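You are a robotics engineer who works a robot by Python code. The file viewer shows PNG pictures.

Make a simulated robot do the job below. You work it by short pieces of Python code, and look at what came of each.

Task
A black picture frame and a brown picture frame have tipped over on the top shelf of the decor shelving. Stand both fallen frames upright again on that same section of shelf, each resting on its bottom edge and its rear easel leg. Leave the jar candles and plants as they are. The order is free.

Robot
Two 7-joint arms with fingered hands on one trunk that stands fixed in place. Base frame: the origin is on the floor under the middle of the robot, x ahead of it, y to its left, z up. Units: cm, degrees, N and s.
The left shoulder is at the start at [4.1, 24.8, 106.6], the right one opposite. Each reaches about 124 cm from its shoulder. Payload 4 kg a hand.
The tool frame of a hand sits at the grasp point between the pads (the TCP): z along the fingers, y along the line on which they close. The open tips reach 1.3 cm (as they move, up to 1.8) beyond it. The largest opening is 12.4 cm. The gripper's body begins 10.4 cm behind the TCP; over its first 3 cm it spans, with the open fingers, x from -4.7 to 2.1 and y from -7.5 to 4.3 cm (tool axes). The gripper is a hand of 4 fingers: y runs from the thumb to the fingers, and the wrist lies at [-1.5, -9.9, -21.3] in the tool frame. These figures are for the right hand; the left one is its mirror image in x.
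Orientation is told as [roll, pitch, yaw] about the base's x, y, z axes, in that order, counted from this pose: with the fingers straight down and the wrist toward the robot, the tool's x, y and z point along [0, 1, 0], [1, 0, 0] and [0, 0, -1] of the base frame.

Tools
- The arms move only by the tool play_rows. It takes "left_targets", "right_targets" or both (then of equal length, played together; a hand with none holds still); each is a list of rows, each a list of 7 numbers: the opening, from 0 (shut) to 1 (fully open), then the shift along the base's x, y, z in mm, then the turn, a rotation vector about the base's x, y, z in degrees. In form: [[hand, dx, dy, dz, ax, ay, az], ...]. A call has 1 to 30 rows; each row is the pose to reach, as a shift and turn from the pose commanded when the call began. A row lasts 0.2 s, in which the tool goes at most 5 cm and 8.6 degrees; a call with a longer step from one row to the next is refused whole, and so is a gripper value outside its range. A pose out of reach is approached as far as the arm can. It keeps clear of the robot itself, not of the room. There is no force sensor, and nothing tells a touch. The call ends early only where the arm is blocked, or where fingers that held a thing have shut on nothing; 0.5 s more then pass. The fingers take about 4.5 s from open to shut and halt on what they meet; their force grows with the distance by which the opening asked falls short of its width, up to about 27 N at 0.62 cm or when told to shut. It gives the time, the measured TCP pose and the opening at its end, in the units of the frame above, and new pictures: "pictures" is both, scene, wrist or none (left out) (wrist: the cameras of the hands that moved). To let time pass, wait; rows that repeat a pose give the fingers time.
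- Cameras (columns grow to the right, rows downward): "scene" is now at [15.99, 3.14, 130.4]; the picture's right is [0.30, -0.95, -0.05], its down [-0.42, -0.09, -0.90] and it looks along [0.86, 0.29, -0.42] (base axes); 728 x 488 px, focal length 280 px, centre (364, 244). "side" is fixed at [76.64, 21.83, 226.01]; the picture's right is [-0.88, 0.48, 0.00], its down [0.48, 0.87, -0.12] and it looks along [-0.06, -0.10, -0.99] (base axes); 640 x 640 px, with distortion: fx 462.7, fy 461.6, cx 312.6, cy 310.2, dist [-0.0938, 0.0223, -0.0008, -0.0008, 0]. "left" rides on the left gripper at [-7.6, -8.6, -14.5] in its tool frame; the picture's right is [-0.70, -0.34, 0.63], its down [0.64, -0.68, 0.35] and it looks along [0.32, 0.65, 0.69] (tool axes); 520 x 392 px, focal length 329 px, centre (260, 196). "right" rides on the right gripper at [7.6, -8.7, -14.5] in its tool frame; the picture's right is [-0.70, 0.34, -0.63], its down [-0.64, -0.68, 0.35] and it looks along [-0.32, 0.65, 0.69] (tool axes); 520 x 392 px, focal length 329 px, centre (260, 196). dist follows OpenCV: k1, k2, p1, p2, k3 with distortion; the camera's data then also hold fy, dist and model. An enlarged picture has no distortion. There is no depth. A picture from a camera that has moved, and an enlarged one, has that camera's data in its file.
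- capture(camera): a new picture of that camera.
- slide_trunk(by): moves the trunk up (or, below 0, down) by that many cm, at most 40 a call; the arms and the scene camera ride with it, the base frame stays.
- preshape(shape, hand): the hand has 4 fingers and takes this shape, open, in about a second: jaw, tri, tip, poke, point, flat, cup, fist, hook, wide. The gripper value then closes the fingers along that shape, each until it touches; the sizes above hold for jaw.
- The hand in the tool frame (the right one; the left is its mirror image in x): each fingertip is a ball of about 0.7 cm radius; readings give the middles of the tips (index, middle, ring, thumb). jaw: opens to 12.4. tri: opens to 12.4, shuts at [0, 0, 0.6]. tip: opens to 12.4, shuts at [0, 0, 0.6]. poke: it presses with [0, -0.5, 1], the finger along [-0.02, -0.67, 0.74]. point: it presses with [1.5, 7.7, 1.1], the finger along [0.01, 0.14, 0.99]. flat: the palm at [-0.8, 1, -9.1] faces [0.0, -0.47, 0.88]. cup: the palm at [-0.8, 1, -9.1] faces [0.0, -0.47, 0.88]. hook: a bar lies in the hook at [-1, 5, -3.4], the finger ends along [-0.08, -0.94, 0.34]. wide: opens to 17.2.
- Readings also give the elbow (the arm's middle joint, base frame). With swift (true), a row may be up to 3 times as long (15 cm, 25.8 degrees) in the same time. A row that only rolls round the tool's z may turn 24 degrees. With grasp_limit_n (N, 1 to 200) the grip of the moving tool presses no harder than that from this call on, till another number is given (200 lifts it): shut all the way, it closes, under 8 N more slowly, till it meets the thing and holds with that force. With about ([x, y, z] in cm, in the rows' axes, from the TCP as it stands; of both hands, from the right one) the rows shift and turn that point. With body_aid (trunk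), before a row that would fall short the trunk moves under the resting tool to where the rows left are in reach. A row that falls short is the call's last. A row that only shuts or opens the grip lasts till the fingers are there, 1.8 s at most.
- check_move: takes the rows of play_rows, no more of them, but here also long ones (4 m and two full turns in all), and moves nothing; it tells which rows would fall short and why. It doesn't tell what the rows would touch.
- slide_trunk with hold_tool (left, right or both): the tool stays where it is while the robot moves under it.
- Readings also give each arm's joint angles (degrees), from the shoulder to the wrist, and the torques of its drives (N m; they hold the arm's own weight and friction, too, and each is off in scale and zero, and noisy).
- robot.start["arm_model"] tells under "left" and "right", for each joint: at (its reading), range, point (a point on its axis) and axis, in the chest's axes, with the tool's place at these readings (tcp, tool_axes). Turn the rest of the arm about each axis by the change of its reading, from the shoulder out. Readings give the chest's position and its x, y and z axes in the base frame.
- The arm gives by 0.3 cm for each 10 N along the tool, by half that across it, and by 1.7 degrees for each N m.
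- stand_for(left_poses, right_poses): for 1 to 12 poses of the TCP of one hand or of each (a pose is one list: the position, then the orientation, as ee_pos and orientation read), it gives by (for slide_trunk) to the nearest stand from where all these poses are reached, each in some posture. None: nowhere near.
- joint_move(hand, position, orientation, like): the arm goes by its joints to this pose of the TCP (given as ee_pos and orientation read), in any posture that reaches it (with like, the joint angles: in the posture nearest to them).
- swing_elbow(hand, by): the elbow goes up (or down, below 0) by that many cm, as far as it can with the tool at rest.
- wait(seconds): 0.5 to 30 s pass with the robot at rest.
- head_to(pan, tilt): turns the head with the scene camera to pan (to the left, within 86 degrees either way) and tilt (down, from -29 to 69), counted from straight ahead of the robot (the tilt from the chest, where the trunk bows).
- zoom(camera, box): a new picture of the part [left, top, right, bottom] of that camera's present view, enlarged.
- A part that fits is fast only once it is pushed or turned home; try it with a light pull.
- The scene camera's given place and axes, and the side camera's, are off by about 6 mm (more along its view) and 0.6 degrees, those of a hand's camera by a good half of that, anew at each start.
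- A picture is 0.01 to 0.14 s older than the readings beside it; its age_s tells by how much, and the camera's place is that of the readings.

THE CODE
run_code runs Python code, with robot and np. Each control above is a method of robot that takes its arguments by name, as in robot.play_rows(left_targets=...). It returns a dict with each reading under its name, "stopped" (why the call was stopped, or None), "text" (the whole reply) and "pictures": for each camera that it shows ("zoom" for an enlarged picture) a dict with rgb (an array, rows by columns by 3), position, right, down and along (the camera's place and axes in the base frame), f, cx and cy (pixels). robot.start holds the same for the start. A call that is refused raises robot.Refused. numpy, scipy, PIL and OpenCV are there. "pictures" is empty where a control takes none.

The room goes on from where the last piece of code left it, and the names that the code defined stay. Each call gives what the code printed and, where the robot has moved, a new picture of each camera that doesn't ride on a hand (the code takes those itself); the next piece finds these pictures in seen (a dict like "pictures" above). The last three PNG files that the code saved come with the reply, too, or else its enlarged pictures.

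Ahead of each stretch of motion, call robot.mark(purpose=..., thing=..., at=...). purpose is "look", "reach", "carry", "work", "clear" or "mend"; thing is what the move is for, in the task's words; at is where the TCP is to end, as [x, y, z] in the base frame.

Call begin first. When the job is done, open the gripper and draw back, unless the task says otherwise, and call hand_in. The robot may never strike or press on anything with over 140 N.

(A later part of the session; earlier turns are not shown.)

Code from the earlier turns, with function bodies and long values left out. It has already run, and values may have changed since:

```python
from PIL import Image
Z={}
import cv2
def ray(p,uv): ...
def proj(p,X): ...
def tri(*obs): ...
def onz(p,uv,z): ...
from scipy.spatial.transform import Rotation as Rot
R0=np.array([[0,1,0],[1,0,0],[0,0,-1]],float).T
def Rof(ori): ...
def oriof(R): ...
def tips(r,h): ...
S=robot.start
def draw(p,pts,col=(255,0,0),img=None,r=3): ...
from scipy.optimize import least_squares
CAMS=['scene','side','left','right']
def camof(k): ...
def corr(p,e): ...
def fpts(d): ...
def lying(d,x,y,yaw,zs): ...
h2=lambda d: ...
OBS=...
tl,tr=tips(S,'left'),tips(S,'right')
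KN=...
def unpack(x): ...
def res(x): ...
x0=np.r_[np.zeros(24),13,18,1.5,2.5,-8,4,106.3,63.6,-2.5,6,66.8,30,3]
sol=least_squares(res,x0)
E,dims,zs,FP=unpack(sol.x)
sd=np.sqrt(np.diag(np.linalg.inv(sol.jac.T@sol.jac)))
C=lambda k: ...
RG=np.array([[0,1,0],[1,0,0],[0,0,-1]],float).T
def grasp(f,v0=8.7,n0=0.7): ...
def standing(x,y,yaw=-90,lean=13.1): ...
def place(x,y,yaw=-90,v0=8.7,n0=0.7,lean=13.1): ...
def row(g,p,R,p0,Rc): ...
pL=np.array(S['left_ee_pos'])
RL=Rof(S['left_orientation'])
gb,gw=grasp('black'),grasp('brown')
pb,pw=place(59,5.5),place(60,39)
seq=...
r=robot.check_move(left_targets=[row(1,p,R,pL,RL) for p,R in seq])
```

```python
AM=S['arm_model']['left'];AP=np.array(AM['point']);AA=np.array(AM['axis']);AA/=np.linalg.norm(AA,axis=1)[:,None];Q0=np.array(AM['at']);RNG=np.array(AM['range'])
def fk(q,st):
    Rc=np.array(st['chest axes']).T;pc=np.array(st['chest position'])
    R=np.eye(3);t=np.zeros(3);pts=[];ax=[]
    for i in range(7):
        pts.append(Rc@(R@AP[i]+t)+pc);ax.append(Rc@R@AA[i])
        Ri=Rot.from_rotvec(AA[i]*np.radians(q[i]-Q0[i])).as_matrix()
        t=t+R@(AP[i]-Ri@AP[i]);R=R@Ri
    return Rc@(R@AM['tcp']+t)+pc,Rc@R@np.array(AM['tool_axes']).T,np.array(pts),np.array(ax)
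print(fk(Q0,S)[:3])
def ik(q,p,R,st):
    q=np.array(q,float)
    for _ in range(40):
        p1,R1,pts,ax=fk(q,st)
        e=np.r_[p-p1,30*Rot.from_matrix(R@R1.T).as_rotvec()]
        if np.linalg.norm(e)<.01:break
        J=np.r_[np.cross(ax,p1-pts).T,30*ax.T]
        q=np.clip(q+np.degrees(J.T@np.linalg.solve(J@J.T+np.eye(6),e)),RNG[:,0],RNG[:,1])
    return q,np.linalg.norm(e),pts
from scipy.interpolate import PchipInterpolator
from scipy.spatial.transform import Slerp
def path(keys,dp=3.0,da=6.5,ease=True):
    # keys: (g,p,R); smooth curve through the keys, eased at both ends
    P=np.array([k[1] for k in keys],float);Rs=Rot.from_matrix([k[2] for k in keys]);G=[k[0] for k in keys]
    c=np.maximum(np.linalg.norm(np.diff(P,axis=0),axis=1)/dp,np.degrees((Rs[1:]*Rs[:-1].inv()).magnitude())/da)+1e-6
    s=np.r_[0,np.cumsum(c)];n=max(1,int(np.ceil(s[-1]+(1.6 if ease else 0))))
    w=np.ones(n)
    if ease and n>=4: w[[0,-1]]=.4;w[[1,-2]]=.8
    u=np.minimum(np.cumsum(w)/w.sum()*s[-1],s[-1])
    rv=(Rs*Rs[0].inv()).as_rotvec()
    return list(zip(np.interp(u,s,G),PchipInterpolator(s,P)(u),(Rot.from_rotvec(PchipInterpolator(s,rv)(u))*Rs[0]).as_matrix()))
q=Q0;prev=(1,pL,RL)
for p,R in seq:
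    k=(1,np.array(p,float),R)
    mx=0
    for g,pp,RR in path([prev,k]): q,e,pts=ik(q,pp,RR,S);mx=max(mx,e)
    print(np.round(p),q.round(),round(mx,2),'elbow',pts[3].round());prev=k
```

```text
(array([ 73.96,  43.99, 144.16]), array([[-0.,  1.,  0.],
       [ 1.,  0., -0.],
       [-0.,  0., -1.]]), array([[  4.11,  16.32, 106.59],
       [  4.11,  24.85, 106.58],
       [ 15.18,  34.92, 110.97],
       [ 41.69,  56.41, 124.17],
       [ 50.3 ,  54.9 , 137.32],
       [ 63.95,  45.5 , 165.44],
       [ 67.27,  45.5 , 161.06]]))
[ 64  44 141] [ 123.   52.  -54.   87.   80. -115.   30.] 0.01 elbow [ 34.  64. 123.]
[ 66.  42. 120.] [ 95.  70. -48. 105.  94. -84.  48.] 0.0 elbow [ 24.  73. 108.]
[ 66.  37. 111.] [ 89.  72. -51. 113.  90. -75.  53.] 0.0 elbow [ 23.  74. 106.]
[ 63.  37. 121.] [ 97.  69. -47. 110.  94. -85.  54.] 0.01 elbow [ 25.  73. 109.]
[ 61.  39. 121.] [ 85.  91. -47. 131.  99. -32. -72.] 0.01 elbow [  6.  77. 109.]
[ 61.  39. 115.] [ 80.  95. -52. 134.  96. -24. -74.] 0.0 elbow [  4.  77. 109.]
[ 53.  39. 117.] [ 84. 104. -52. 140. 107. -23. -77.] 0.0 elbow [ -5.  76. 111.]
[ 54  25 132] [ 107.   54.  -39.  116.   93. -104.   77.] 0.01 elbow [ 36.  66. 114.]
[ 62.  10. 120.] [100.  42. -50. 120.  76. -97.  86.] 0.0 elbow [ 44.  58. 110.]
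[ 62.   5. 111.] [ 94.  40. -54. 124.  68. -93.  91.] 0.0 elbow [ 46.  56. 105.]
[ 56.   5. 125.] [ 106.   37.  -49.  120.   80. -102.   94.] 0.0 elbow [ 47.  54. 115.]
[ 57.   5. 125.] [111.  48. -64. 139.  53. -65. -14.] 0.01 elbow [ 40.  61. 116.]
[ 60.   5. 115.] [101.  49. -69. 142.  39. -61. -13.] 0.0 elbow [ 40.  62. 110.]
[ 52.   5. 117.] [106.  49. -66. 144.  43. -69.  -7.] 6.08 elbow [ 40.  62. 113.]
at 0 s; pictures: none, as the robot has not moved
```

```python
cmd=dict(g=1.0,p=pL.copy(),R=RL.copy())
def show(r):
    print('stopped',r['stopped'],'t',r['time_s'])
    for k in ['left_ee_pos','left_orientation','left_finger_gap','left_fingertips','left_joint angles','left_joint torques','left_elbow','right_ee_pos','chest position']: print(' ',k,r.get(k))
def rows_of(pp): return [row(g,p,R,cmd['p'],cmd['R']) for g,p,R in pp]
def cur(): return (cmd['g'],cmd['p'].copy(),cmd['R'].copy())
def play(pp,**kw):
    global last
    last=robot.play_rows(left_targets=rows_of(pp),**kw)
    cmd.update(g=pp[-1][0],p=np.array(pp[-1][1]),R=np.array(pp[-1][2]))
    show(last);print('  cmd',cmd['p'],oriof(cmd['R']))
    if last['stopped']: print(last['text'])
    return last
def mid(Ra,Rb,s): return Slerp([0,1],Rot.from_matrix([Ra,Rb]))(s).as_matrix()
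pre=gw[0]-5*gw[1][:,2]
pp=path([cur(),(.92,[66.3,44.3,142.3],mid(RL,gw[1],.2)),(.9,[64.6,44.2,133],mid(RL,gw[1],.6)),(.9,gw[0]-11*gw[1][:,2]+[-.5,0,0],gw[1]),(.9,pre,gw[1])])
for g,p,R in pp: print(round(g,2),p,oriof(R))
ck=robot.check_move(left_targets=rows_of(pp));print(ck['text'])
if 'row' not in str(ck['left hand would fall short']) or 'no row' in str(ck['left hand would fall short']):
    robot.mark(purpose='reach',thing='brown picture frame',at=[float(v) for v in gw[0]])
    r=robot.preshape(shape='wide',hand='left');show(r)
    r=play(pp,pictures='wrist')
    Z['left1']=robot.capture(camera='left')['pictures']['left']
EDG=[('bnF','bfF'),('bfF','tfF'),('tfF','tnF'),('tnF','bnF'),('bnB','bfB'),('bfB','tfB'),('tfB','tnB'),('tnB','bnB'),('bnF','bnB'),('bfF','bfB'),('tnF','tnB'),('tfF','tfB'),('lnU','lfU'),('lnL','lfL')]
def overlay(k,Rt,sc=2,st=None):
    p=C(k);im=np.array(Image.fromarray(p['rgb']).resize((p['rgb'].shape[1]*sc,p['rgb'].shape[0]*sc),Image.LANCZOS));P=fpts(dims)
    f=lambda X:tuple(int(round(v)) for v in (proj(p,X)[0]+.5)*sc-.5)
    if Rt is not None:
        for a,b in EDG: cv2.line(im,f(Rt[0]@P[a]+Rt[1]),f(Rt[0]@P[b]+Rt[1]),(255,0,0),1,cv2.LINE_AA)
    if st is not None:
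        for X in tips(st,'left'): cv2.circle(im,f(X),int(sc*p['f']*.7/((X-p['position'])@p['along'])),(0,255,0),1,cv2.LINE_AA)
    return Image.fromarray(im)
if 'left1' in Z: overlay('left1',lying(dims,*FP['brown'],zs),3,last).save('a.png')
```

```text
0.99 [ 73.21  44.22 143.56] [-0.6   0.09 -0.05]
0.97 [ 70.25  44.26 143.34] [-1.85  0.06  0.07]
0.94 [ 67.42  44.29 142.81] [-3.83  0.01  0.26]
0.92 [ 66.05  44.3  141.98] [-6.18 -0.03  0.49]
0.91 [ 65.28  44.28 139.57] [-9.43 -0.07  0.81]
0.91 [ 64.77  44.25 136.08] [-13.12  -0.1    1.17]
0.9 [ 64.6   44.2  132.77] [-16.41  -0.11   1.5 ]
0.9 [ 64.71  44.02 129.83] [-19.65  -0.09   1.82]
0.9 [ 64.95  43.67 126.87] [-22.96  -0.06   2.14]
0.9 [ 65.26  43.16 123.94] [-25.61  -0.02   2.4 ]
0.9 [ 65.56  42.55 121.11] [-26.88  -0.     2.53]
0.9 [ 65.85  41.57 118.41] [-26.9    0.     2.53]
0.9 [ 66.1   40.38 116.34] [-26.9    0.     2.53]
0.9 [ 66.23  39.73 115.33] [-26.9    0.     2.53]
every row is in reach
left fingertips at the last pose, as now bent (base frame): [[73.0, 38.9, 115.4], [72.9, 40.4, 114.6], [72.9, 42.2, 114.3], [59.1, 39.1, 115.3]]
Traceback (most recent call last):
  File "code8", line 19, in <module>
    if 'row' not in str(ck['left hand would fall short']) or 'no row' in str(ck['left hand would fall short']):
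                        ~~^^^^^^^^^^^^^^^^^^^^^^^^^^^^^^
KeyError: 'left hand would fall short'
at 0 s; pictures: scene, side
```

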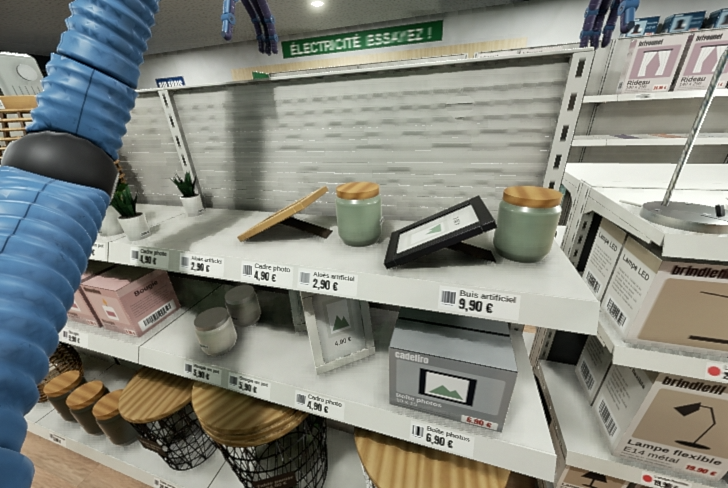

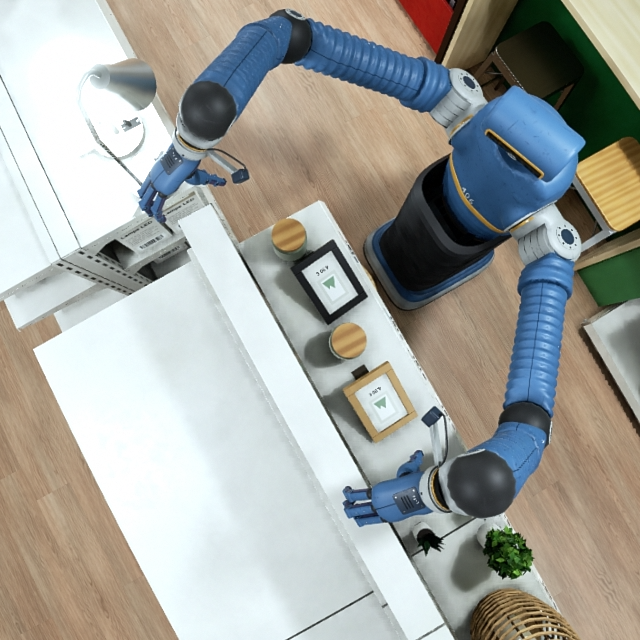

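```python
EDG=[('bnF','bfF'),('bfF','tfF'),('tfF','tnF'),('tnF','bnF'),('bnB','bfB'),('bfB','tfB'),('tfB','tnB'),('tnB','bnB'),('bnF','bnB'),('bfF','bfB'),('tnF','tnB'),('tfF','tfB'),('lnU','lfU'),('lnL','lfL')]
def overlay(k,Rt,sc=2,st=None):
    p=C(k);im=np.array(Image.fromarray(p['rgb']).resize((p['rgb'].shape[1]*sc,p['rgb'].shape[0]*sc),Image.LANCZOS));P=fpts(dims)
    f=lambda X:tuple(int(round(v)) for v in (proj(p,X)[0]+.5)*sc-.5)
    if Rt is not None:
        for a,b in EDG: cv2.line(im,f(Rt[0]@P[a]+Rt[1]),f(Rt[0]@P[b]+Rt[1]),(255,0,0),1,cv2.LINE_AA)
    if st is not None:
        for X in tips(st,'left'): cv2.circle(im,f(X),int(sc*p['f']*.7/((X-p['position'])@p['along'])),(0,255,0),1,cv2.LINE_AA)
    return Image.fromarray(im)
robot.mark(purpose='reach',thing='brown picture frame',at=[float(v) for v in gw[0]])
r=robot.preshape(shape='wide',hand='left');show(r)
r=play(pp)
Z['left1']=robot.capture(camera='left')['pictures']['left']
Z['s3']=robot.zoom(camera='scene',box=[190,120,400,260])['pictures']['zoom']
overlay('left1',lying(dims,*FP['brown'],zs),3,last).save('a.png')
overlay('s3',lying(dims,*FP['brown'],zs),2,last).save('b.png')
```

```text
stopped None t 0.9
  left_ee_pos [74.8, 44.18, 143.57]
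  left_orientation [-0.1, 0.1, -0.1]
  left_finger_gap 17.06
  left_fingertips [[-0.8, 9.21, -1.22], [0.87, 8.97, -1.08], [2.66, 9.15, -1.69], [-0.06, -9.07, -1.52]]
  left_joint angles [120.1, 40.2, -46.2, 69.3, 64.8, -115.7, 18.7]
  left_joint torques [38.98, -10.02, 12.43, 1.66, -0.88, 0.18, 0.23]
  left_elbow [41.53, 56.66, 124.11]
  right_ee_pos [81.32, -18.87, 139.25]
  chest position [0.8, 0.17, 106.97]
stopped None t 4.9
  left_ee_pos [66.23, 39.5, 115.57]
  left_orientation [-26.7, 0.2, 2.7]
  left_finger_gap 15.58
  left_fingertips [[-0.84, 8.4, -0.54], [0.91, 8.33, -0.52], [2.59, 8.45, -1.03], [-0.03, -8.34, -0.78]]
  left_joint angles [99.6, 73.1, -57.4, 110.2, 93.9, -77.5, 51.1]
  left_joint torques [26.88, -2.93, 20.96, -4.14, -0.89, 0.32, 0.29]
  left_elbow [21.89, 73.83, 108.89]
  right_ee_pos [81.32, -18.88, 139.25]
  chest position [0.66, 0.04, 107.07]
  cmd [ 66.23  39.73 115.33] [-26.9    0.     2.53]
at 5 s; pictures: scene, side, a.png, b.png
```

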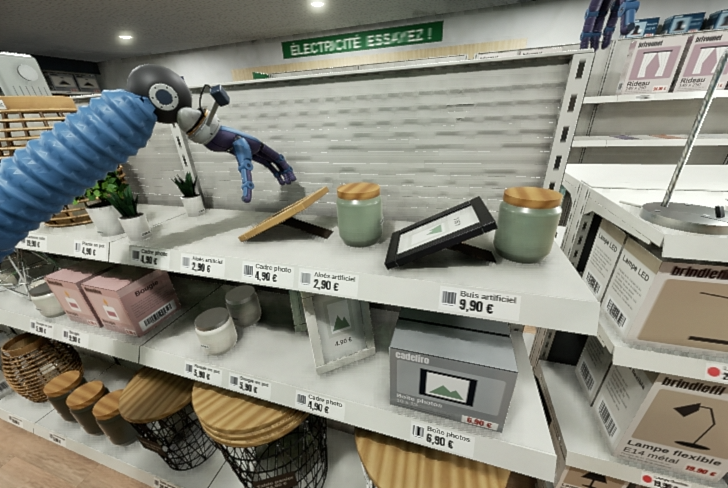

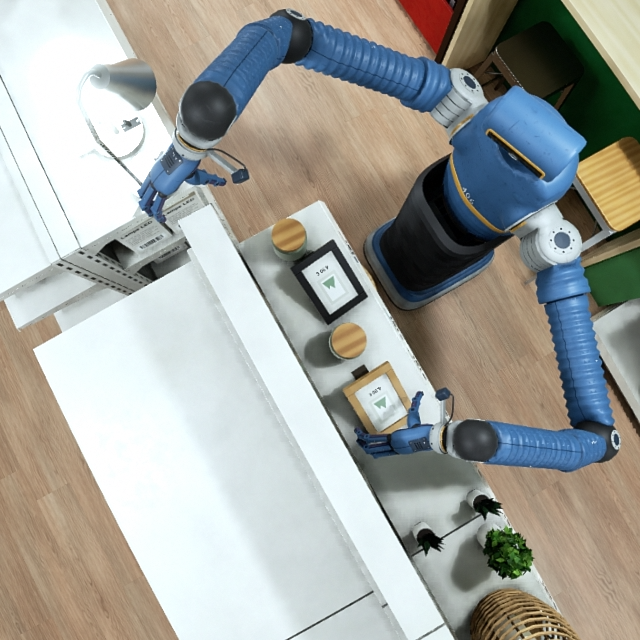

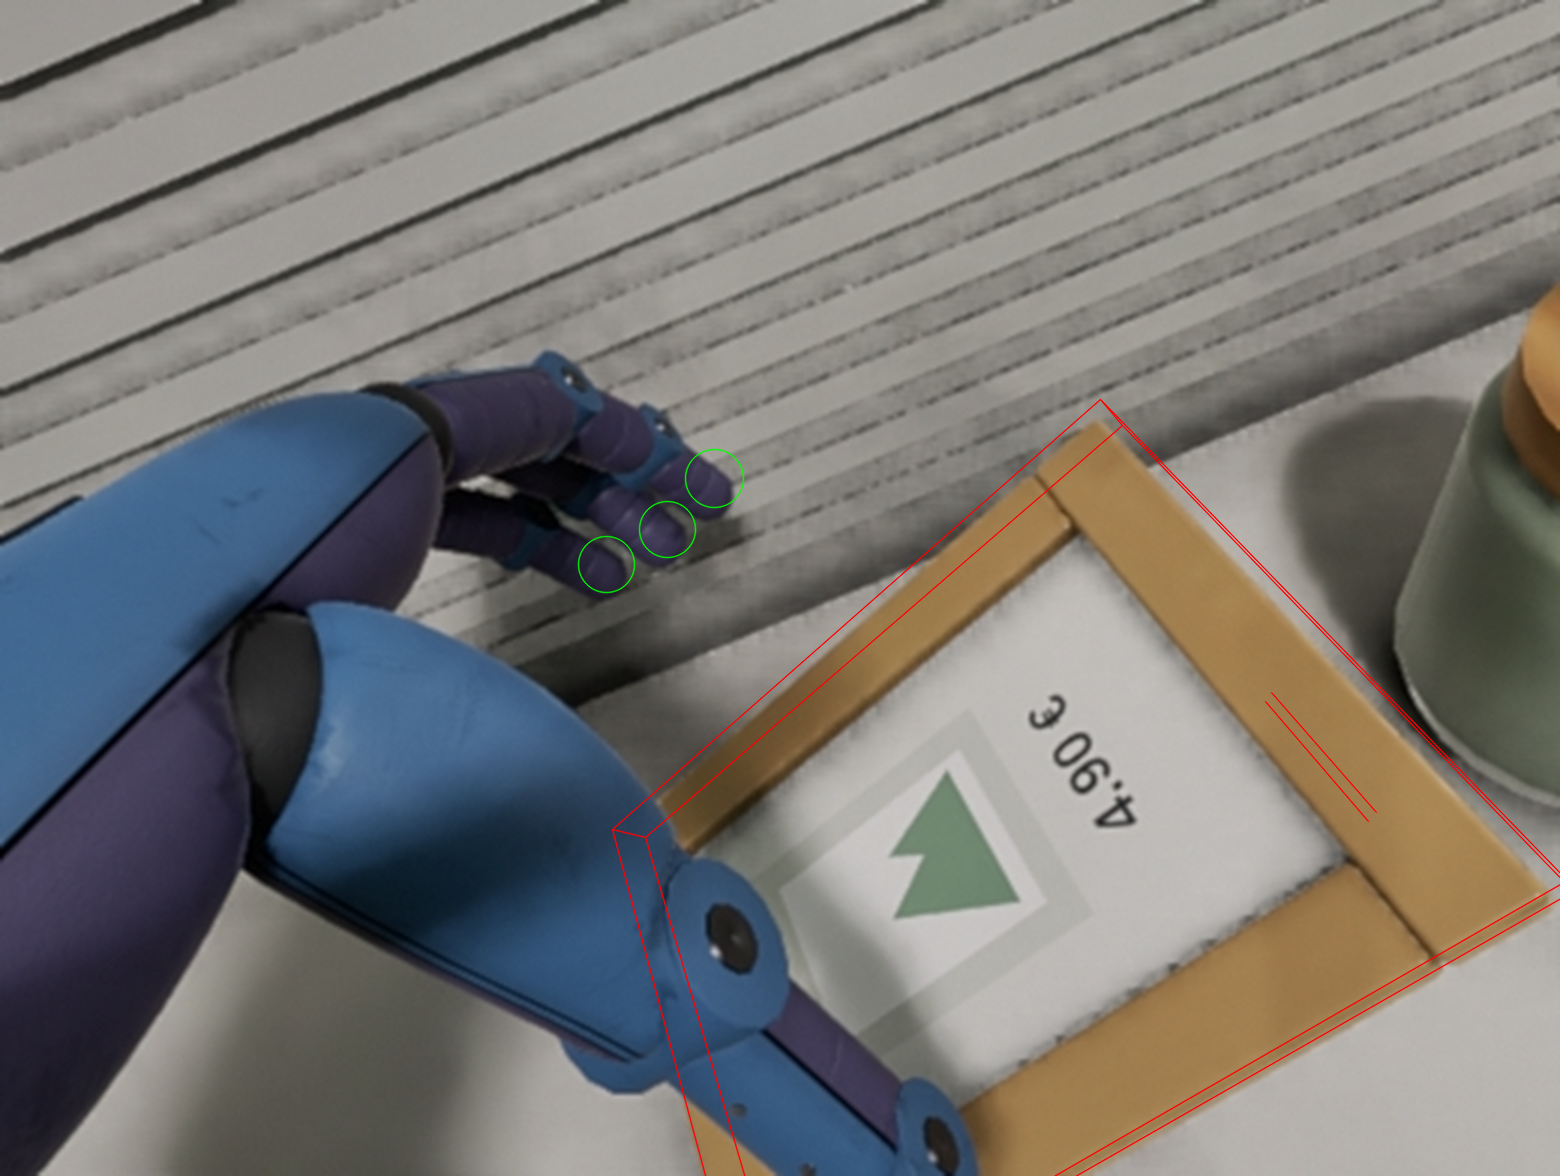

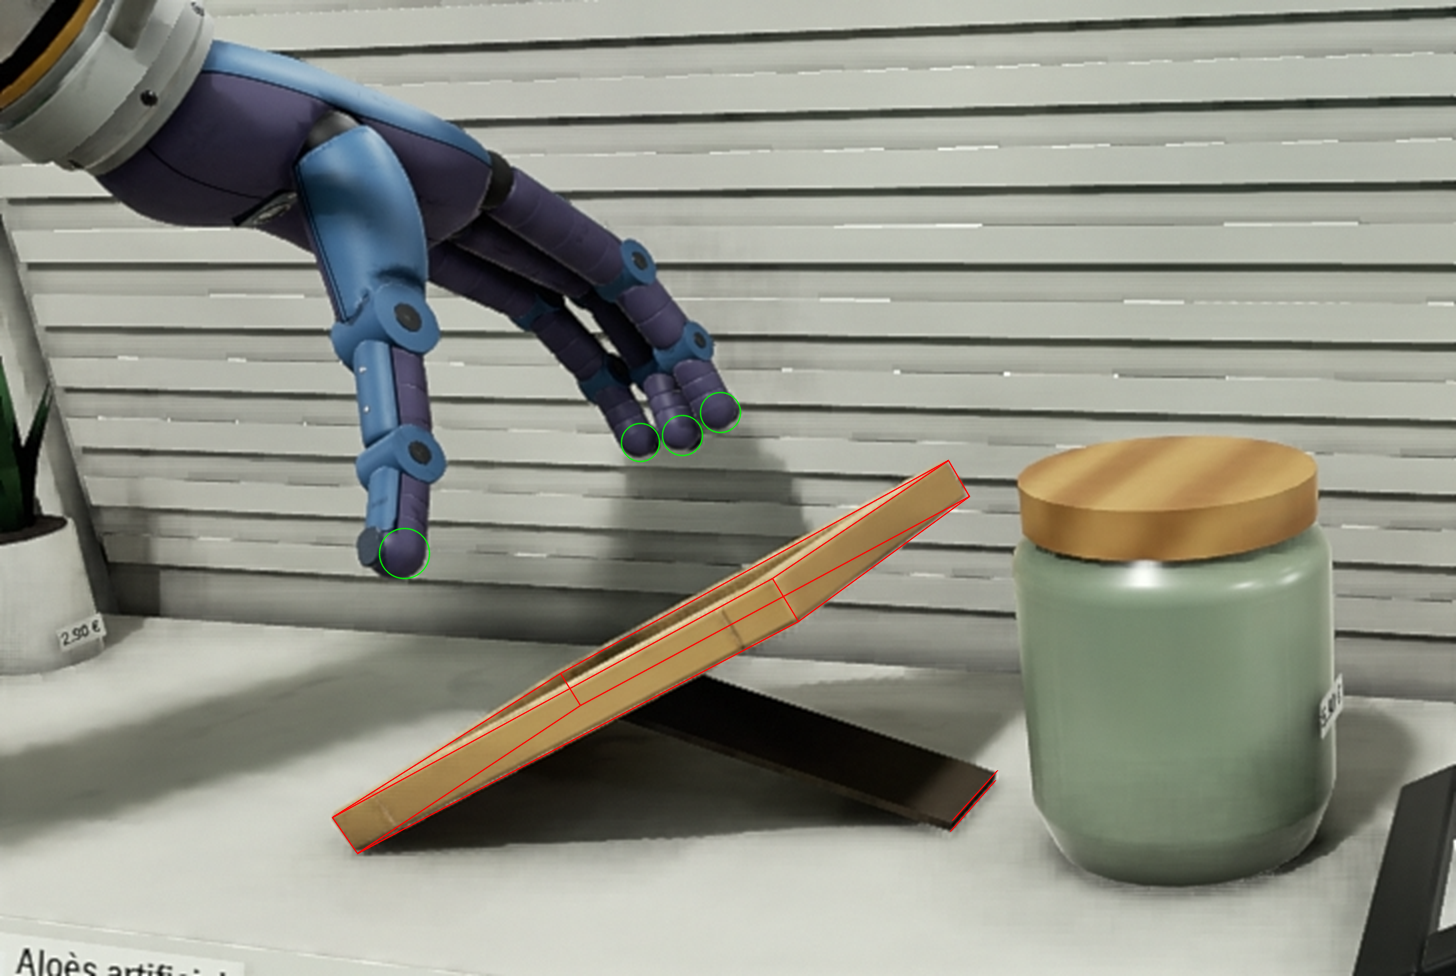

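```python
u3=lambda a,b:((a+.5)/3-.5,(b+.5)/3-.5)
u2=lambda a,b:((a+.5)/2-.5,(b+.5)/2-.5)
OBS.append(('left1','brown',dict(bfF=u3(1097,417),bnF=u3(1546,890))))
KN.append(('left1',tips(last,'left')[:3],[u3(708,493),u3(660,538),u3(600,570)]))
KN.append(('s3',tips(last,'left'),[u2(717,411),u2(681,432),u2(638,438),u2(402,552)]))
sol=least_squares(res,sol.x);E,dims,zs,FP=unpack(sol.x);print(E,dims,zs,FP,sol.cost,len(sol.fun))
gw=grasp('brown',8.8,0.25);print(gw[0])
pp=path([cur(),(.88,gw[0],gw[1])],dp=2.0)
r=play(pp)
Z['left2']=robot.capture(camera='left')['pictures']['left']
Z['s4']=robot.zoom(camera='scene',box=[220,165,355,255])['pictures']['zoom']
Z['t4']=robot.zoom(camera='side',box=[326,348,446,468])['pictures']['zoom']
overlay('left2',lying(dims,*FP['brown'],zs),2,last).save('a.png')
overlay('s4',None,2,last).save('b.png')
overlay('t4',None,1,last).save('c.png')
Rf,tf=lying(dims,*FP['brown'],zs);print((tips(last,'left')-tf)@Rf)
```

```text
{'scene': array([ 0.06,  0.44, -0.01, -0.21,  0.38,  0.12]), 'side': array([ 0.15,  0.08, -0.33,  0.4 , -0.07,  0.58]), 'left': array([ 0.19, -0.14, -1.04, -0.21,  0.06,  0.15]), 'right': array([-0.,  0.,  0.,  0.,  0.,  0.])} [12.91 17.92  1.31  2.07 -8.04  4.  ] 105.98809640631862 {'black': array([63.2 , -3.04,  6.01]), 'brown': array([66.6 , 29.36,  2.53])} 25.948580732310997 138
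[ 66.25  37.31 110.33]
stopped None t 6.5
  left_ee_pos [66.0, 36.89, 110.51]
  left_orientation [-26.9, 0.1, 2.6]
  left_finger_gap 15.25
  left_fingertips [[-0.8, 8.3, -0.4], [0.88, 8.36, -0.45], [2.56, 8.39, -0.85], [0.03, -8.33, -0.66]]
  left_joint angles [96.2, 74.2, -59.7, 114.9, 90.8, -72.3, 54.2]
  left_joint torques [23.94, -0.02, 21.83, -4.88, -0.81, 0.33, 0.39]
  left_elbow [21.29, 74.34, 107.98]
  right_ee_pos [81.39, -18.94, 139.3]
  chest position [0.69, 0.15, 107.16]
  cmd [ 66.25  37.31 110.33] [-26.89   0.     2.53]
[[ 8.04  7.57  0.61]
 [ 8.1   9.25  0.66]
 [ 8.12 10.93  1.06]
 [-8.59  8.37  0.89]]
at 6 s; pictures: scene, side, a.png, b.png, c.png
```

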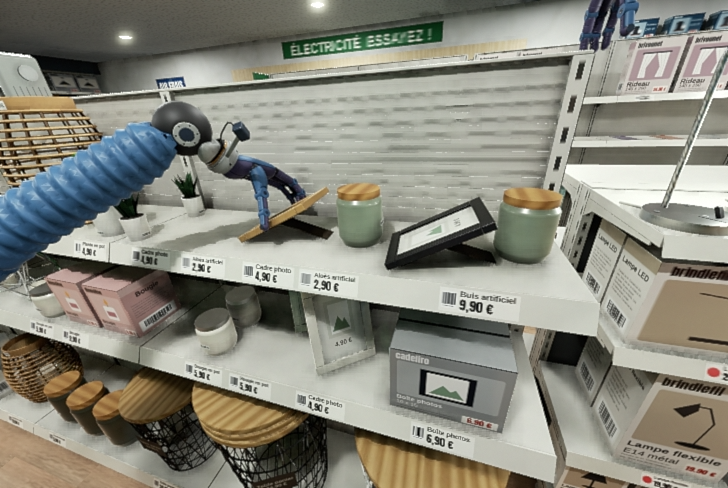

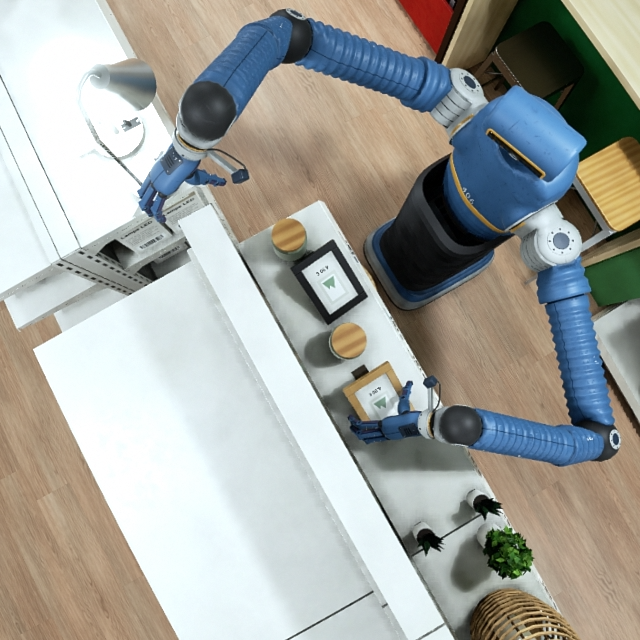

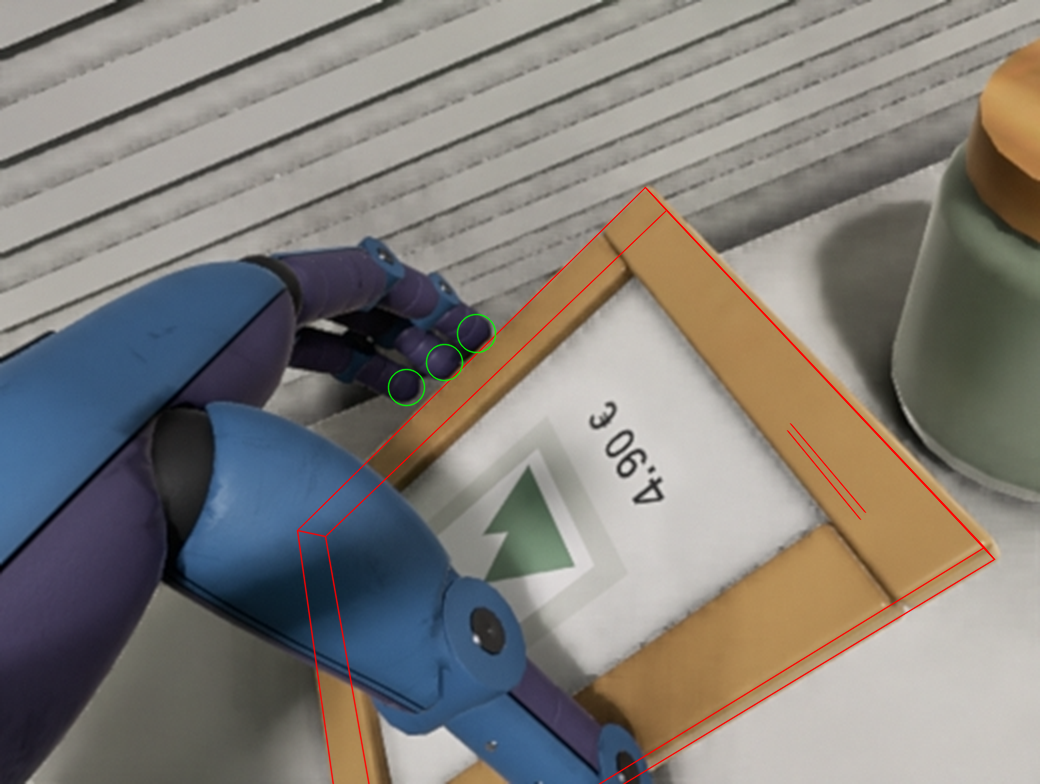

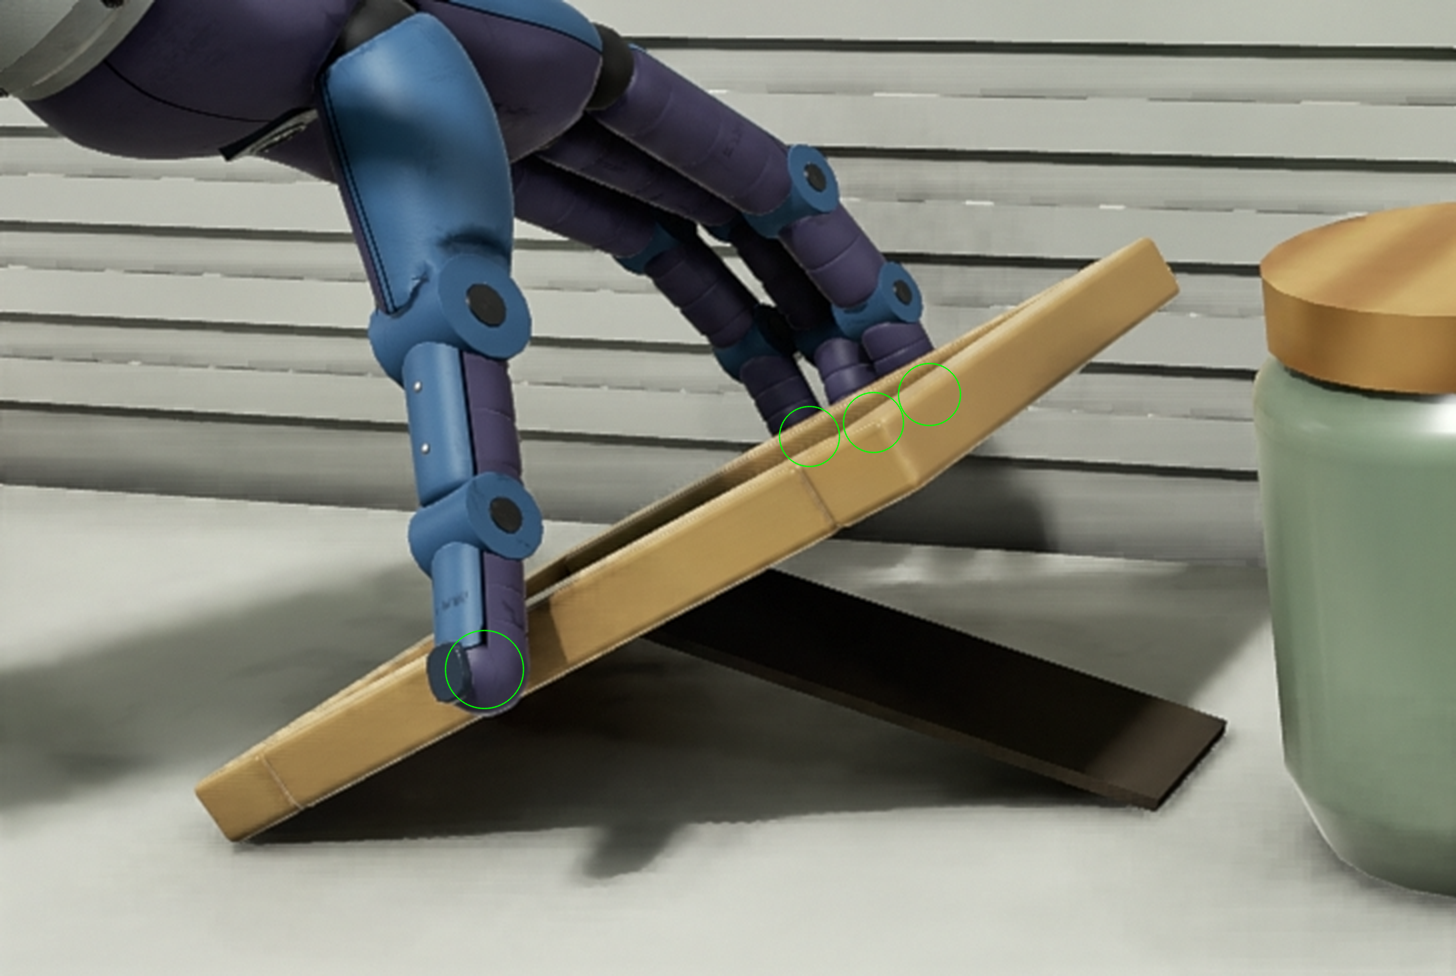

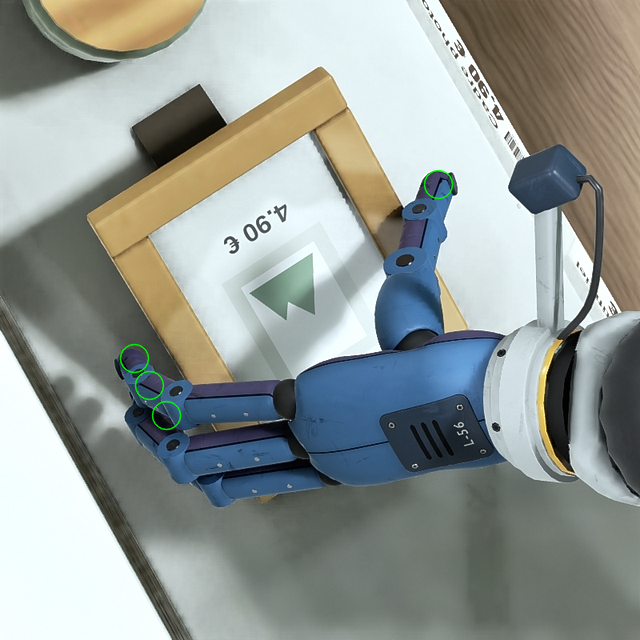

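```python
r=play([(0,cmd['p'],cmd['R'])],grasp_limit_n=20)
Z['left3']=robot.capture(camera='left')['pictures']['left']
Z['s5']=robot.zoom(camera='scene',box=[220,165,355,255])['pictures']['zoom']
Z['t5']=robot.zoom(camera='side',box=[326,348,446,468])['pictures']['zoom']
overlay('left3',lying(dims,*FP['brown'],zs),2,last).save('a.png')
overlay('s5',lying(dims,*FP['brown'],zs),2,last).save('b.png')
overlay('t5',lying(dims,*FP['brown'],zs),1,last).save('c.png')
print((tips(last,'left')-tf)@Rf);print(r['text'])
```

```text
stopped None t 8.1
  left_ee_pos [65.96, 36.9, 110.53]
  left_orientation [-26.8, 0.3, 2.6]
  left_finger_gap 12.84
  left_fingertips [[-0.77, 7.06, 0.42], [0.9, 7.1, 0.39], [2.53, 7.18, 0.05], [-0.1, -7.08, -0.05]]
  left_joint angles [96.2, 74.1, -59.7, 114.7, 91.1, -72.5, 54.0]
  left_joint torques [24.22, 0.18, 20.1, -3.32, -1.21, 0.18, 0.29]
  left_elbow [21.28, 74.14, 107.84]
  right_ee_pos [81.37, -18.97, 139.26]
  chest position [0.65, 0.14, 107.16]
  cmd [ 66.25  37.31 110.33] [-26.89   0.     2.53]
[[ 6.76  7.61 -0.2 ]
 [ 6.79  9.28 -0.17]
 [ 6.87 10.91  0.17]
 [-7.38  8.23  0.32]]
time_s: 8.1
left_ee_pos: [65.96, 36.9, 110.53]
left_orientation: [-26.8, 0.3, 2.6]
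left_finger_gap: 12.84
left_shape: wide
left_fingertips: [[-0.77, 7.06, 0.42], [0.9, 7.1, 0.39], [2.53, 7.18, 0.05], [-0.1, -7.08, -0.05]]
left_joint angles: [96.2, 74.1, -59.7, 114.7, 91.1, -72.5, 54.0]
left_joint torques: [24.22, 0.18, 20.1, -3.32, -1.21, 0.18, 0.29]
left_elbow: [21.28, 74.14, 107.84]
right_ee_pos: [81.37, -18.97, 139.26]
right_orientation: [-0.1, 0.1, 0.0]
right_finger_gap: 12.38
right_shape: jaw
right_fingertips: [[0.83, 6.92, 0.5], [-0.95, 6.94, 0.48], [-2.69, 6.97, -0.02], [0.01, -6.91, 0.05]]
right_joint angles: [128.7, 29.7, -73.7, 70.2, -100.1, 99.9, -141.3]
right_joint torques: [43.63, -9.49, 12.46, -0.99, -0.54, -0.76, -0.04]
right_elbow: [43.95, -47.55, 131.44]
left joints allow a turn about the tool's z of: [200.0, -150.0]
trunk travel left (down, up): [-22.9, 24.9]
chest position: [0.65, 0.14, 107.16]
chest axes: [[0.9885, -0.0003, -0.1511], [0.0, 1.0, -0.002], [0.1511, 0.0019, 0.9885]]
head pan, tilt: [17.6, 16.7]
at 8 s; pictures: scene, side, a.png, b.png, c.png
```

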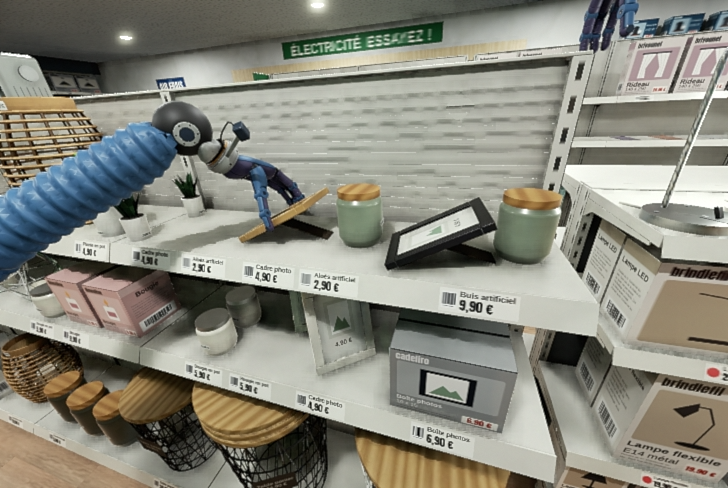

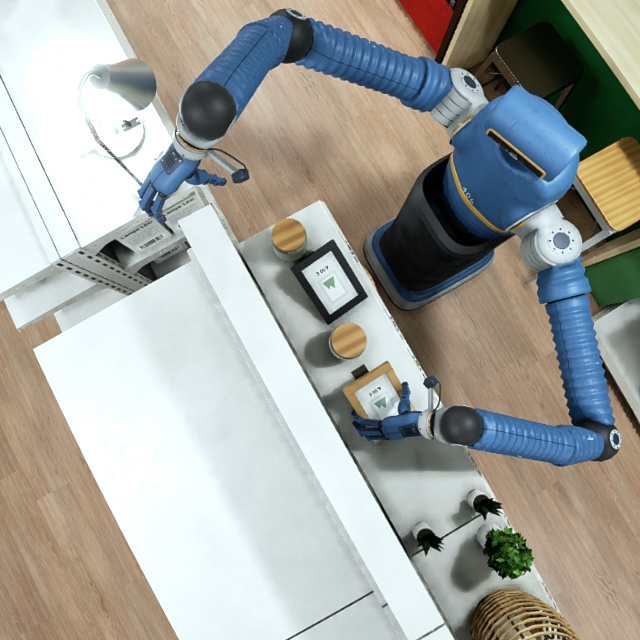

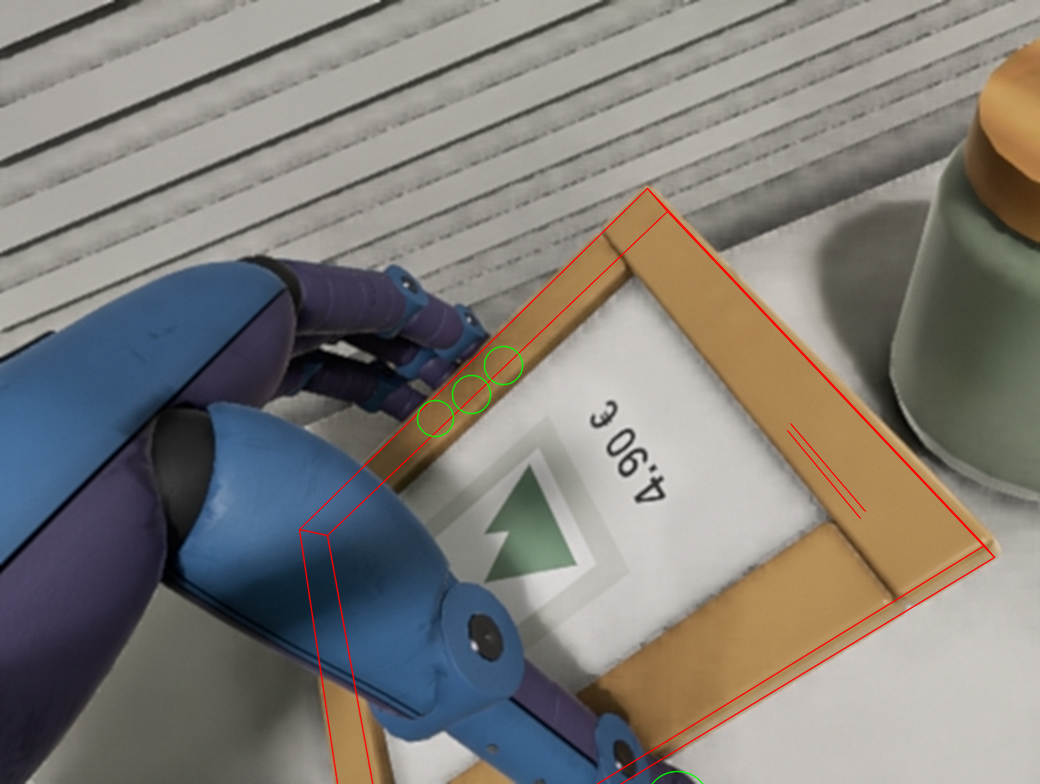

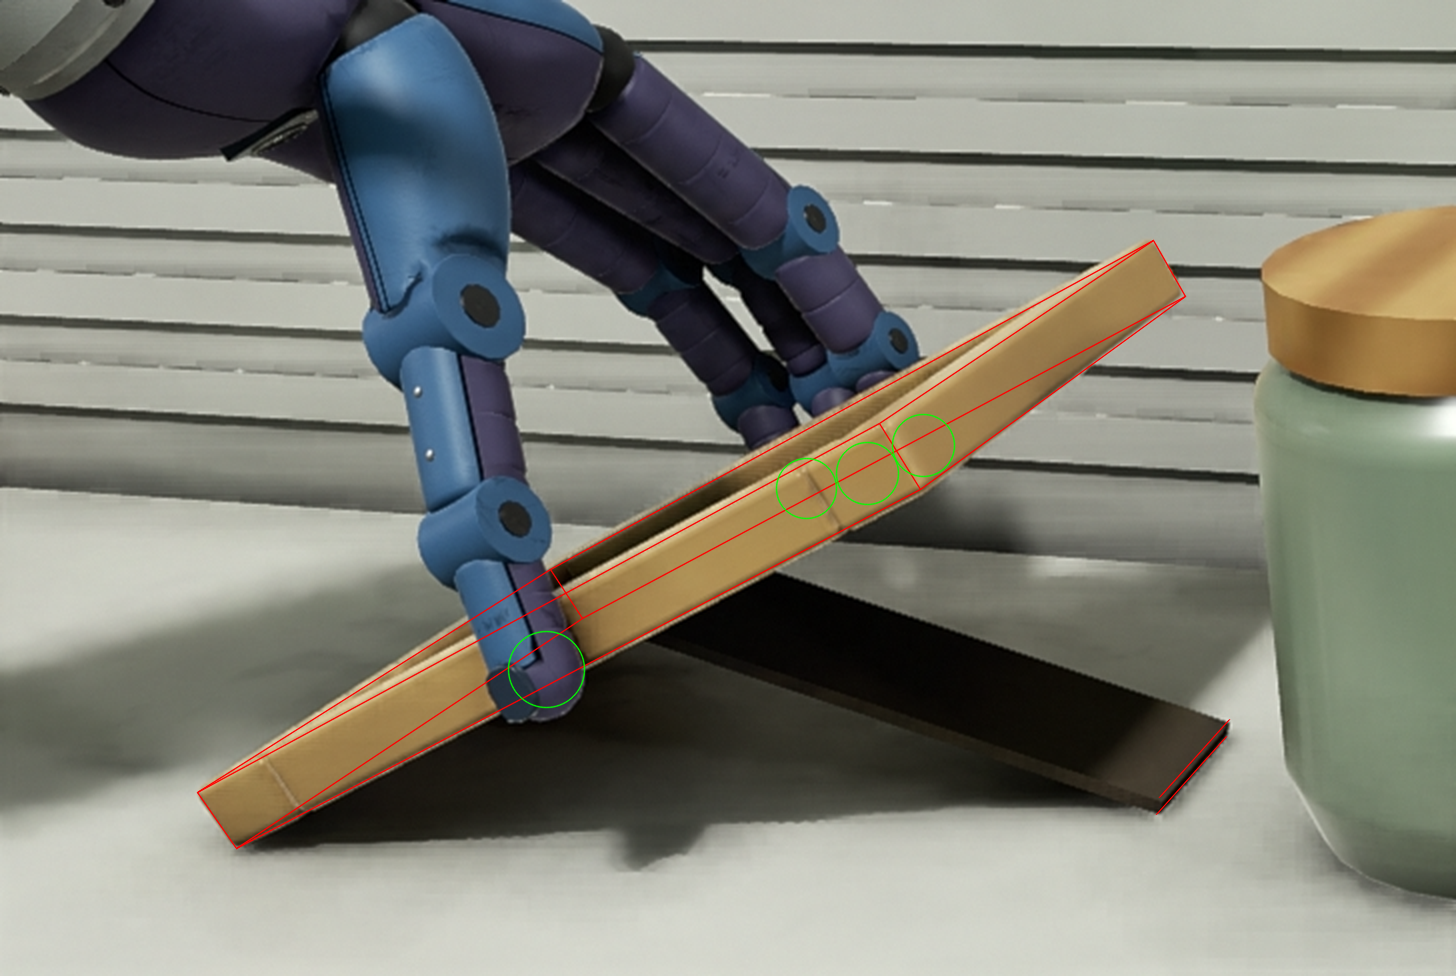

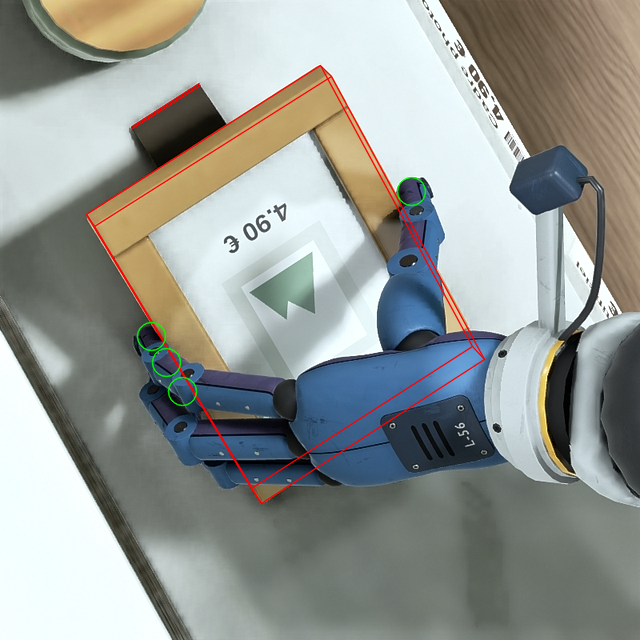

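```python
def meas(r): return np.array(r['left_ee_pos']),Rof(r['left_orientation'])
pm,Rm=meas(last);RH=Rm.T@Rf;tH=Rm.T@(tf-pm);tH[1]=0.0;print(RH,tH)
def tool_for(Rt): 
    R=Rt[0]@RH.T;return Rt[1]-R@tH,R
def cloud():
    P=fpts(dims);X=[P[a]+(P[b]-P[a])*s for a,b in EDG for s in np.linspace(0,1,19)]
    X+=[P[a]+(np.array([P[a][0],11,0])-P[a])*s for a in('lnU','lfU','lnL','lfL') for s in np.linspace(0,1,12)]
    return np.array(X)
CAND=[np.array([66.05,-9.35]),np.array([66.05,20.3])]
def dist_env(X):
    X=np.atleast_2d(X);o={}
    box=lambda a,b:np.where((a>0)&(b>0),np.hypot(a,b),np.maximum(a,b))
    o['shelf']=box(53.3-X[:,0],X[:,2]-zs);o['wall']=box(78.4-X[:,0],X[:,2]-137.7)
    for i,c in enumerate(CAND): o['c%d'%i]=box(np.linalg.norm(X[:,:2]-c,axis=1)-4.8,X[:,2]-117)
    return o
HS=[([-7.6,-8.6,-15.5],3),([1.5,-9.9,-21.3],6.5),([1.5,-6,-16],4.5),([1.2,-2,-12],3.6),([1.2,2,-9.5],3.6),([0,-5,-7],2),([0,-7.5,-3],1.2),([0,-7.5,0],1)]+[([x,y,z],1.2) for x in(-1.3,3.5) for y,z in((7.5,0),(7.8,-3),(6,-6))]
def clear(pp,held=True,q=None):
    q=np.array(last['left_joint angles']) if q is None else q
    for g,p,R in pp:
        s=''
        if held: s+=' frame '+str({k:round(float(v.min()),1) for k,v in dist_env((cloud()@RH.T+tH)@R.T+p).items()})
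        rr=np.array([b for a,b in HS]);s+=' hand '+str([round(float((v-rr).min()),1) for k,v in dist_env(np.array([a for a,b in HS])@R.T+p).items()])
        q,e,pts=ik(q,p,R,last)
        print(p.round(1),s,q.round().astype(int),pts[3].round(),round(e,1))
pw=tool_for(standing(62.5,39.5,-90,13.0));print(pw[0],oriof(pw[1]))
Ra,Rb=cmd['R'],pw[1]
pp=path([cur(),(0,cmd['p']+[-.5,.5,3],mid(Ra,Rb,.01)),(0,[64.3,39,118],mid(Ra,Rb,.18)),(0,[63,39.6,120.5],mid(Ra,Rb,.55)),(0,[63.8,39.5,118.6],mid(Ra,Rb,.9)),(0,pw[0]+[0,0,1.5],Rb)],dp=2.2,da=7)
print(len(pp));clear(pp);print(robot.check_move(left_targets=rows_of(pp))['text'])
```

```text
[[-0.  1.  0.]
 [ 1.  0. -0.]
 [-0.  0. -1.]] [-8.36  0.    0.23]
[ 64.14  39.53 114.19] [ 77.09  -0.14 -89.73]
22
[ 66.1  37.4 111.2]  frame {'shelf': 0.7, 'wall': 5.5, 'c0': 32.5, 'c1': 2.9} hand [2.5, 3.3, 40.6, 12.0] [ 96  74 -60 113  91 -72  53] [ 21.  74. 108.] 0.0
[ 65.8  37.7 112.9]  frame {'shelf': 2.2, 'wall': 5.9, 'c0': 32.8, 'c1': 3.2} hand [4.2, 3.6, 40.8, 12.1] [ 97  74 -59 113  92 -74  52] [ 22.  74. 108.] 0.0
[ 65.4  38.1 114.7]  frame {'shelf': 3.7, 'wall': 6.4, 'c0': 33.4, 'c1': 3.7} hand [6.3, 4.1, 40.8, 12.0] [ 99  73 -58 113  92 -75  50] [ 22.  74. 109.] 0.0
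[ 64.9  38.5 116.3]  frame {'shelf': 4.5, 'wall': 6.1, 'c0': 34.1, 'c1': 4.4} hand [8.5, 4.5, 40.7, 11.7] [100  73 -57 113  91 -75  44] [ 22.  74. 109.] 0.0
[ 64.5  38.9 117.6]  frame {'shelf': 4.8, 'wall': 5.8, 'c0': 34.8, 'c1': 5.1} hand [9.2, 4.8, 40.3, 11.4] [101  74 -57 114  89 -75  38] [ 21.  74. 109.] 0.0
[ 64.2  39.1 118.3]  frame {'shelf': 4.8, 'wall': 5.6, 'c0': 34.4, 'c1': 5.6} hand [9.4, 5.1, 39.9, 11.1] [101  74 -56 116  88 -74  33] [ 21.  74. 110.] 0.0
[ 63.9  39.2 118.9]  frame {'shelf': 4.7, 'wall': 5.4, 'c0': 34.2, 'c1': 5.9} hand [9.6, 5.4, 39.5, 10.8] [101  75 -56 117  87 -72  28] [ 20.  74. 110.] 0.0
[ 63.6  39.3 119.4]  frame {'shelf': 4.7, 'wall': 5.4, 'c0': 34.0, 'c1': 5.7} hand [9.8, 5.7, 39.2, 10.5] [101  75 -56 118  86 -71  23] [ 20.  74. 110.] 0.0
[ 63.4  39.4 119.8]  frame {'shelf': 4.6, 'wall': 5.5, 'c0': 33.8, 'c1': 5.5} hand [10.0, 6.2, 38.8, 10.3] [101  76 -55 120  85 -69  17] [ 19.  75. 110.] 0.0
[ 63.2  39.5 120.1]  frame {'shelf': 4.5, 'wall': 5.7, 'c0': 33.8, 'c1': 5.3} hand [10.2, 6.6, 38.3, 10.0] [101  77 -55 121  84 -66  12] [ 18.  75. 110.] 0.0
[ 63.1  39.6 120.3]  frame {'shelf': 4.4, 'wall': 5.9, 'c0': 33.8, 'c1': 5.2} hand [10.4, 7.1, 37.9, 9.6] [101  78 -55 122  83 -64   7] [ 18.  75. 109.] 0.0
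[ 63.   39.6 120.5]  frame {'shelf': 4.3, 'wall': 6.2, 'c0': 33.8, 'c1': 5.1} hand [10.5, 7.6, 37.5, 9.3] [100  79 -55 123  83 -61   1] [ 17.  75. 109.] 0.0
[ 63.   39.6 120.5]  frame {'shelf': 4.2, 'wall': 6.6, 'c0': 34.0, 'c1': 5.0} hand [10.6, 8.1, 37.1, 8.8] [ 99  80 -55 125  82 -58  -5] [ 16.  76. 109.] 0.0
[ 63.1  39.6 120.4]  frame {'shelf': 4.1, 'wall': 7.0, 'c0': 34.2, 'c1': 5.2} hand [10.6, 8.6, 36.6, 8.3] [ 99  81 -55 126  82 -54 -11] [ 15.  76. 109.] 0.0
[ 63.2  39.6 120.2]  frame {'shelf': 3.9, 'wall': 7.5, 'c0': 34.4, 'c1': 5.5} hand [10.7, 9.1, 36.1, 7.8] [ 98  83 -55 127  82 -51 -17] [ 14.  76. 109.] 0.0
[ 63.3  39.5 120. ]  frame {'shelf': 3.8, 'wall': 8.0, 'c0': 34.8, 'c1': 5.9} hand [10.7, 9.6, 35.7, 7.3] [ 97  84 -55 128  83 -47 -24] [ 13.  76. 109.] 0.0
[ 63.4  39.5 119.7]  frame {'shelf': 3.7, 'wall': 8.6, 'c0': 35.3, 'c1': 6.3} hand [10.7, 10.1, 35.4, 6.7] [ 96  85 -56 128  83 -43 -32] [ 11.  76. 108.] 0.0
[ 63.6  39.5 119.2]  frame {'shelf': 3.5, 'wall': 9.3, 'c0': 35.8, 'c1': 6.7} hand [10.7, 10.6, 35.2, 6.3] [ 95  86 -57 129  85 -39 -40] [ 10.  77. 108.] 0.0
[ 63.8  39.5 118.8]  frame {'shelf': 3.4, 'wall': 9.0, 'c0': 36.3, 'c1': 7.2} hand [10.0, 11.1, 35.1, 5.9] [ 93  88 -57 129  87 -35 -49] [  9.  77. 108.] 0.0
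[ 63.9  39.5 117.8]  frame {'shelf': 3.0, 'wall': 8.4, 'c0': 36.9, 'c1': 7.7} hand [8.2, 11.6, 35.1, 5.8] [ 92  89 -59 129  90 -31 -60] [  8.  77. 108.] 0.0
[ 64.1  39.5 116.4]  frame {'shelf': 2.0, 'wall': 7.9, 'c0': 37.5, 'c1': 8.0} hand [6.3, 12.0, 35.3, 5.9] [ 90  90 -60 130  94 -28 -69] [  7.  77. 108.] 0.0
[ 64.1  39.5 115.7]  frame {'shelf': 1.5, 'wall': 7.6, 'c0': 37.6, 'c1': 8.0} hand [5.3, 12.2, 35.4, 5.9] [ 90  91 -61 130  96 -26 -74] [  7.  77. 108.] 0.0
every row is in reach
left fingertips at the last pose, as now bent (base frame): [[64.2, 32.2, 115.0], [64.6, 32.2, 116.6], [64.6, 32.2, 118.4], [63.9, 46.4, 115.7]]
at 8 s; pictures: scene, side
```

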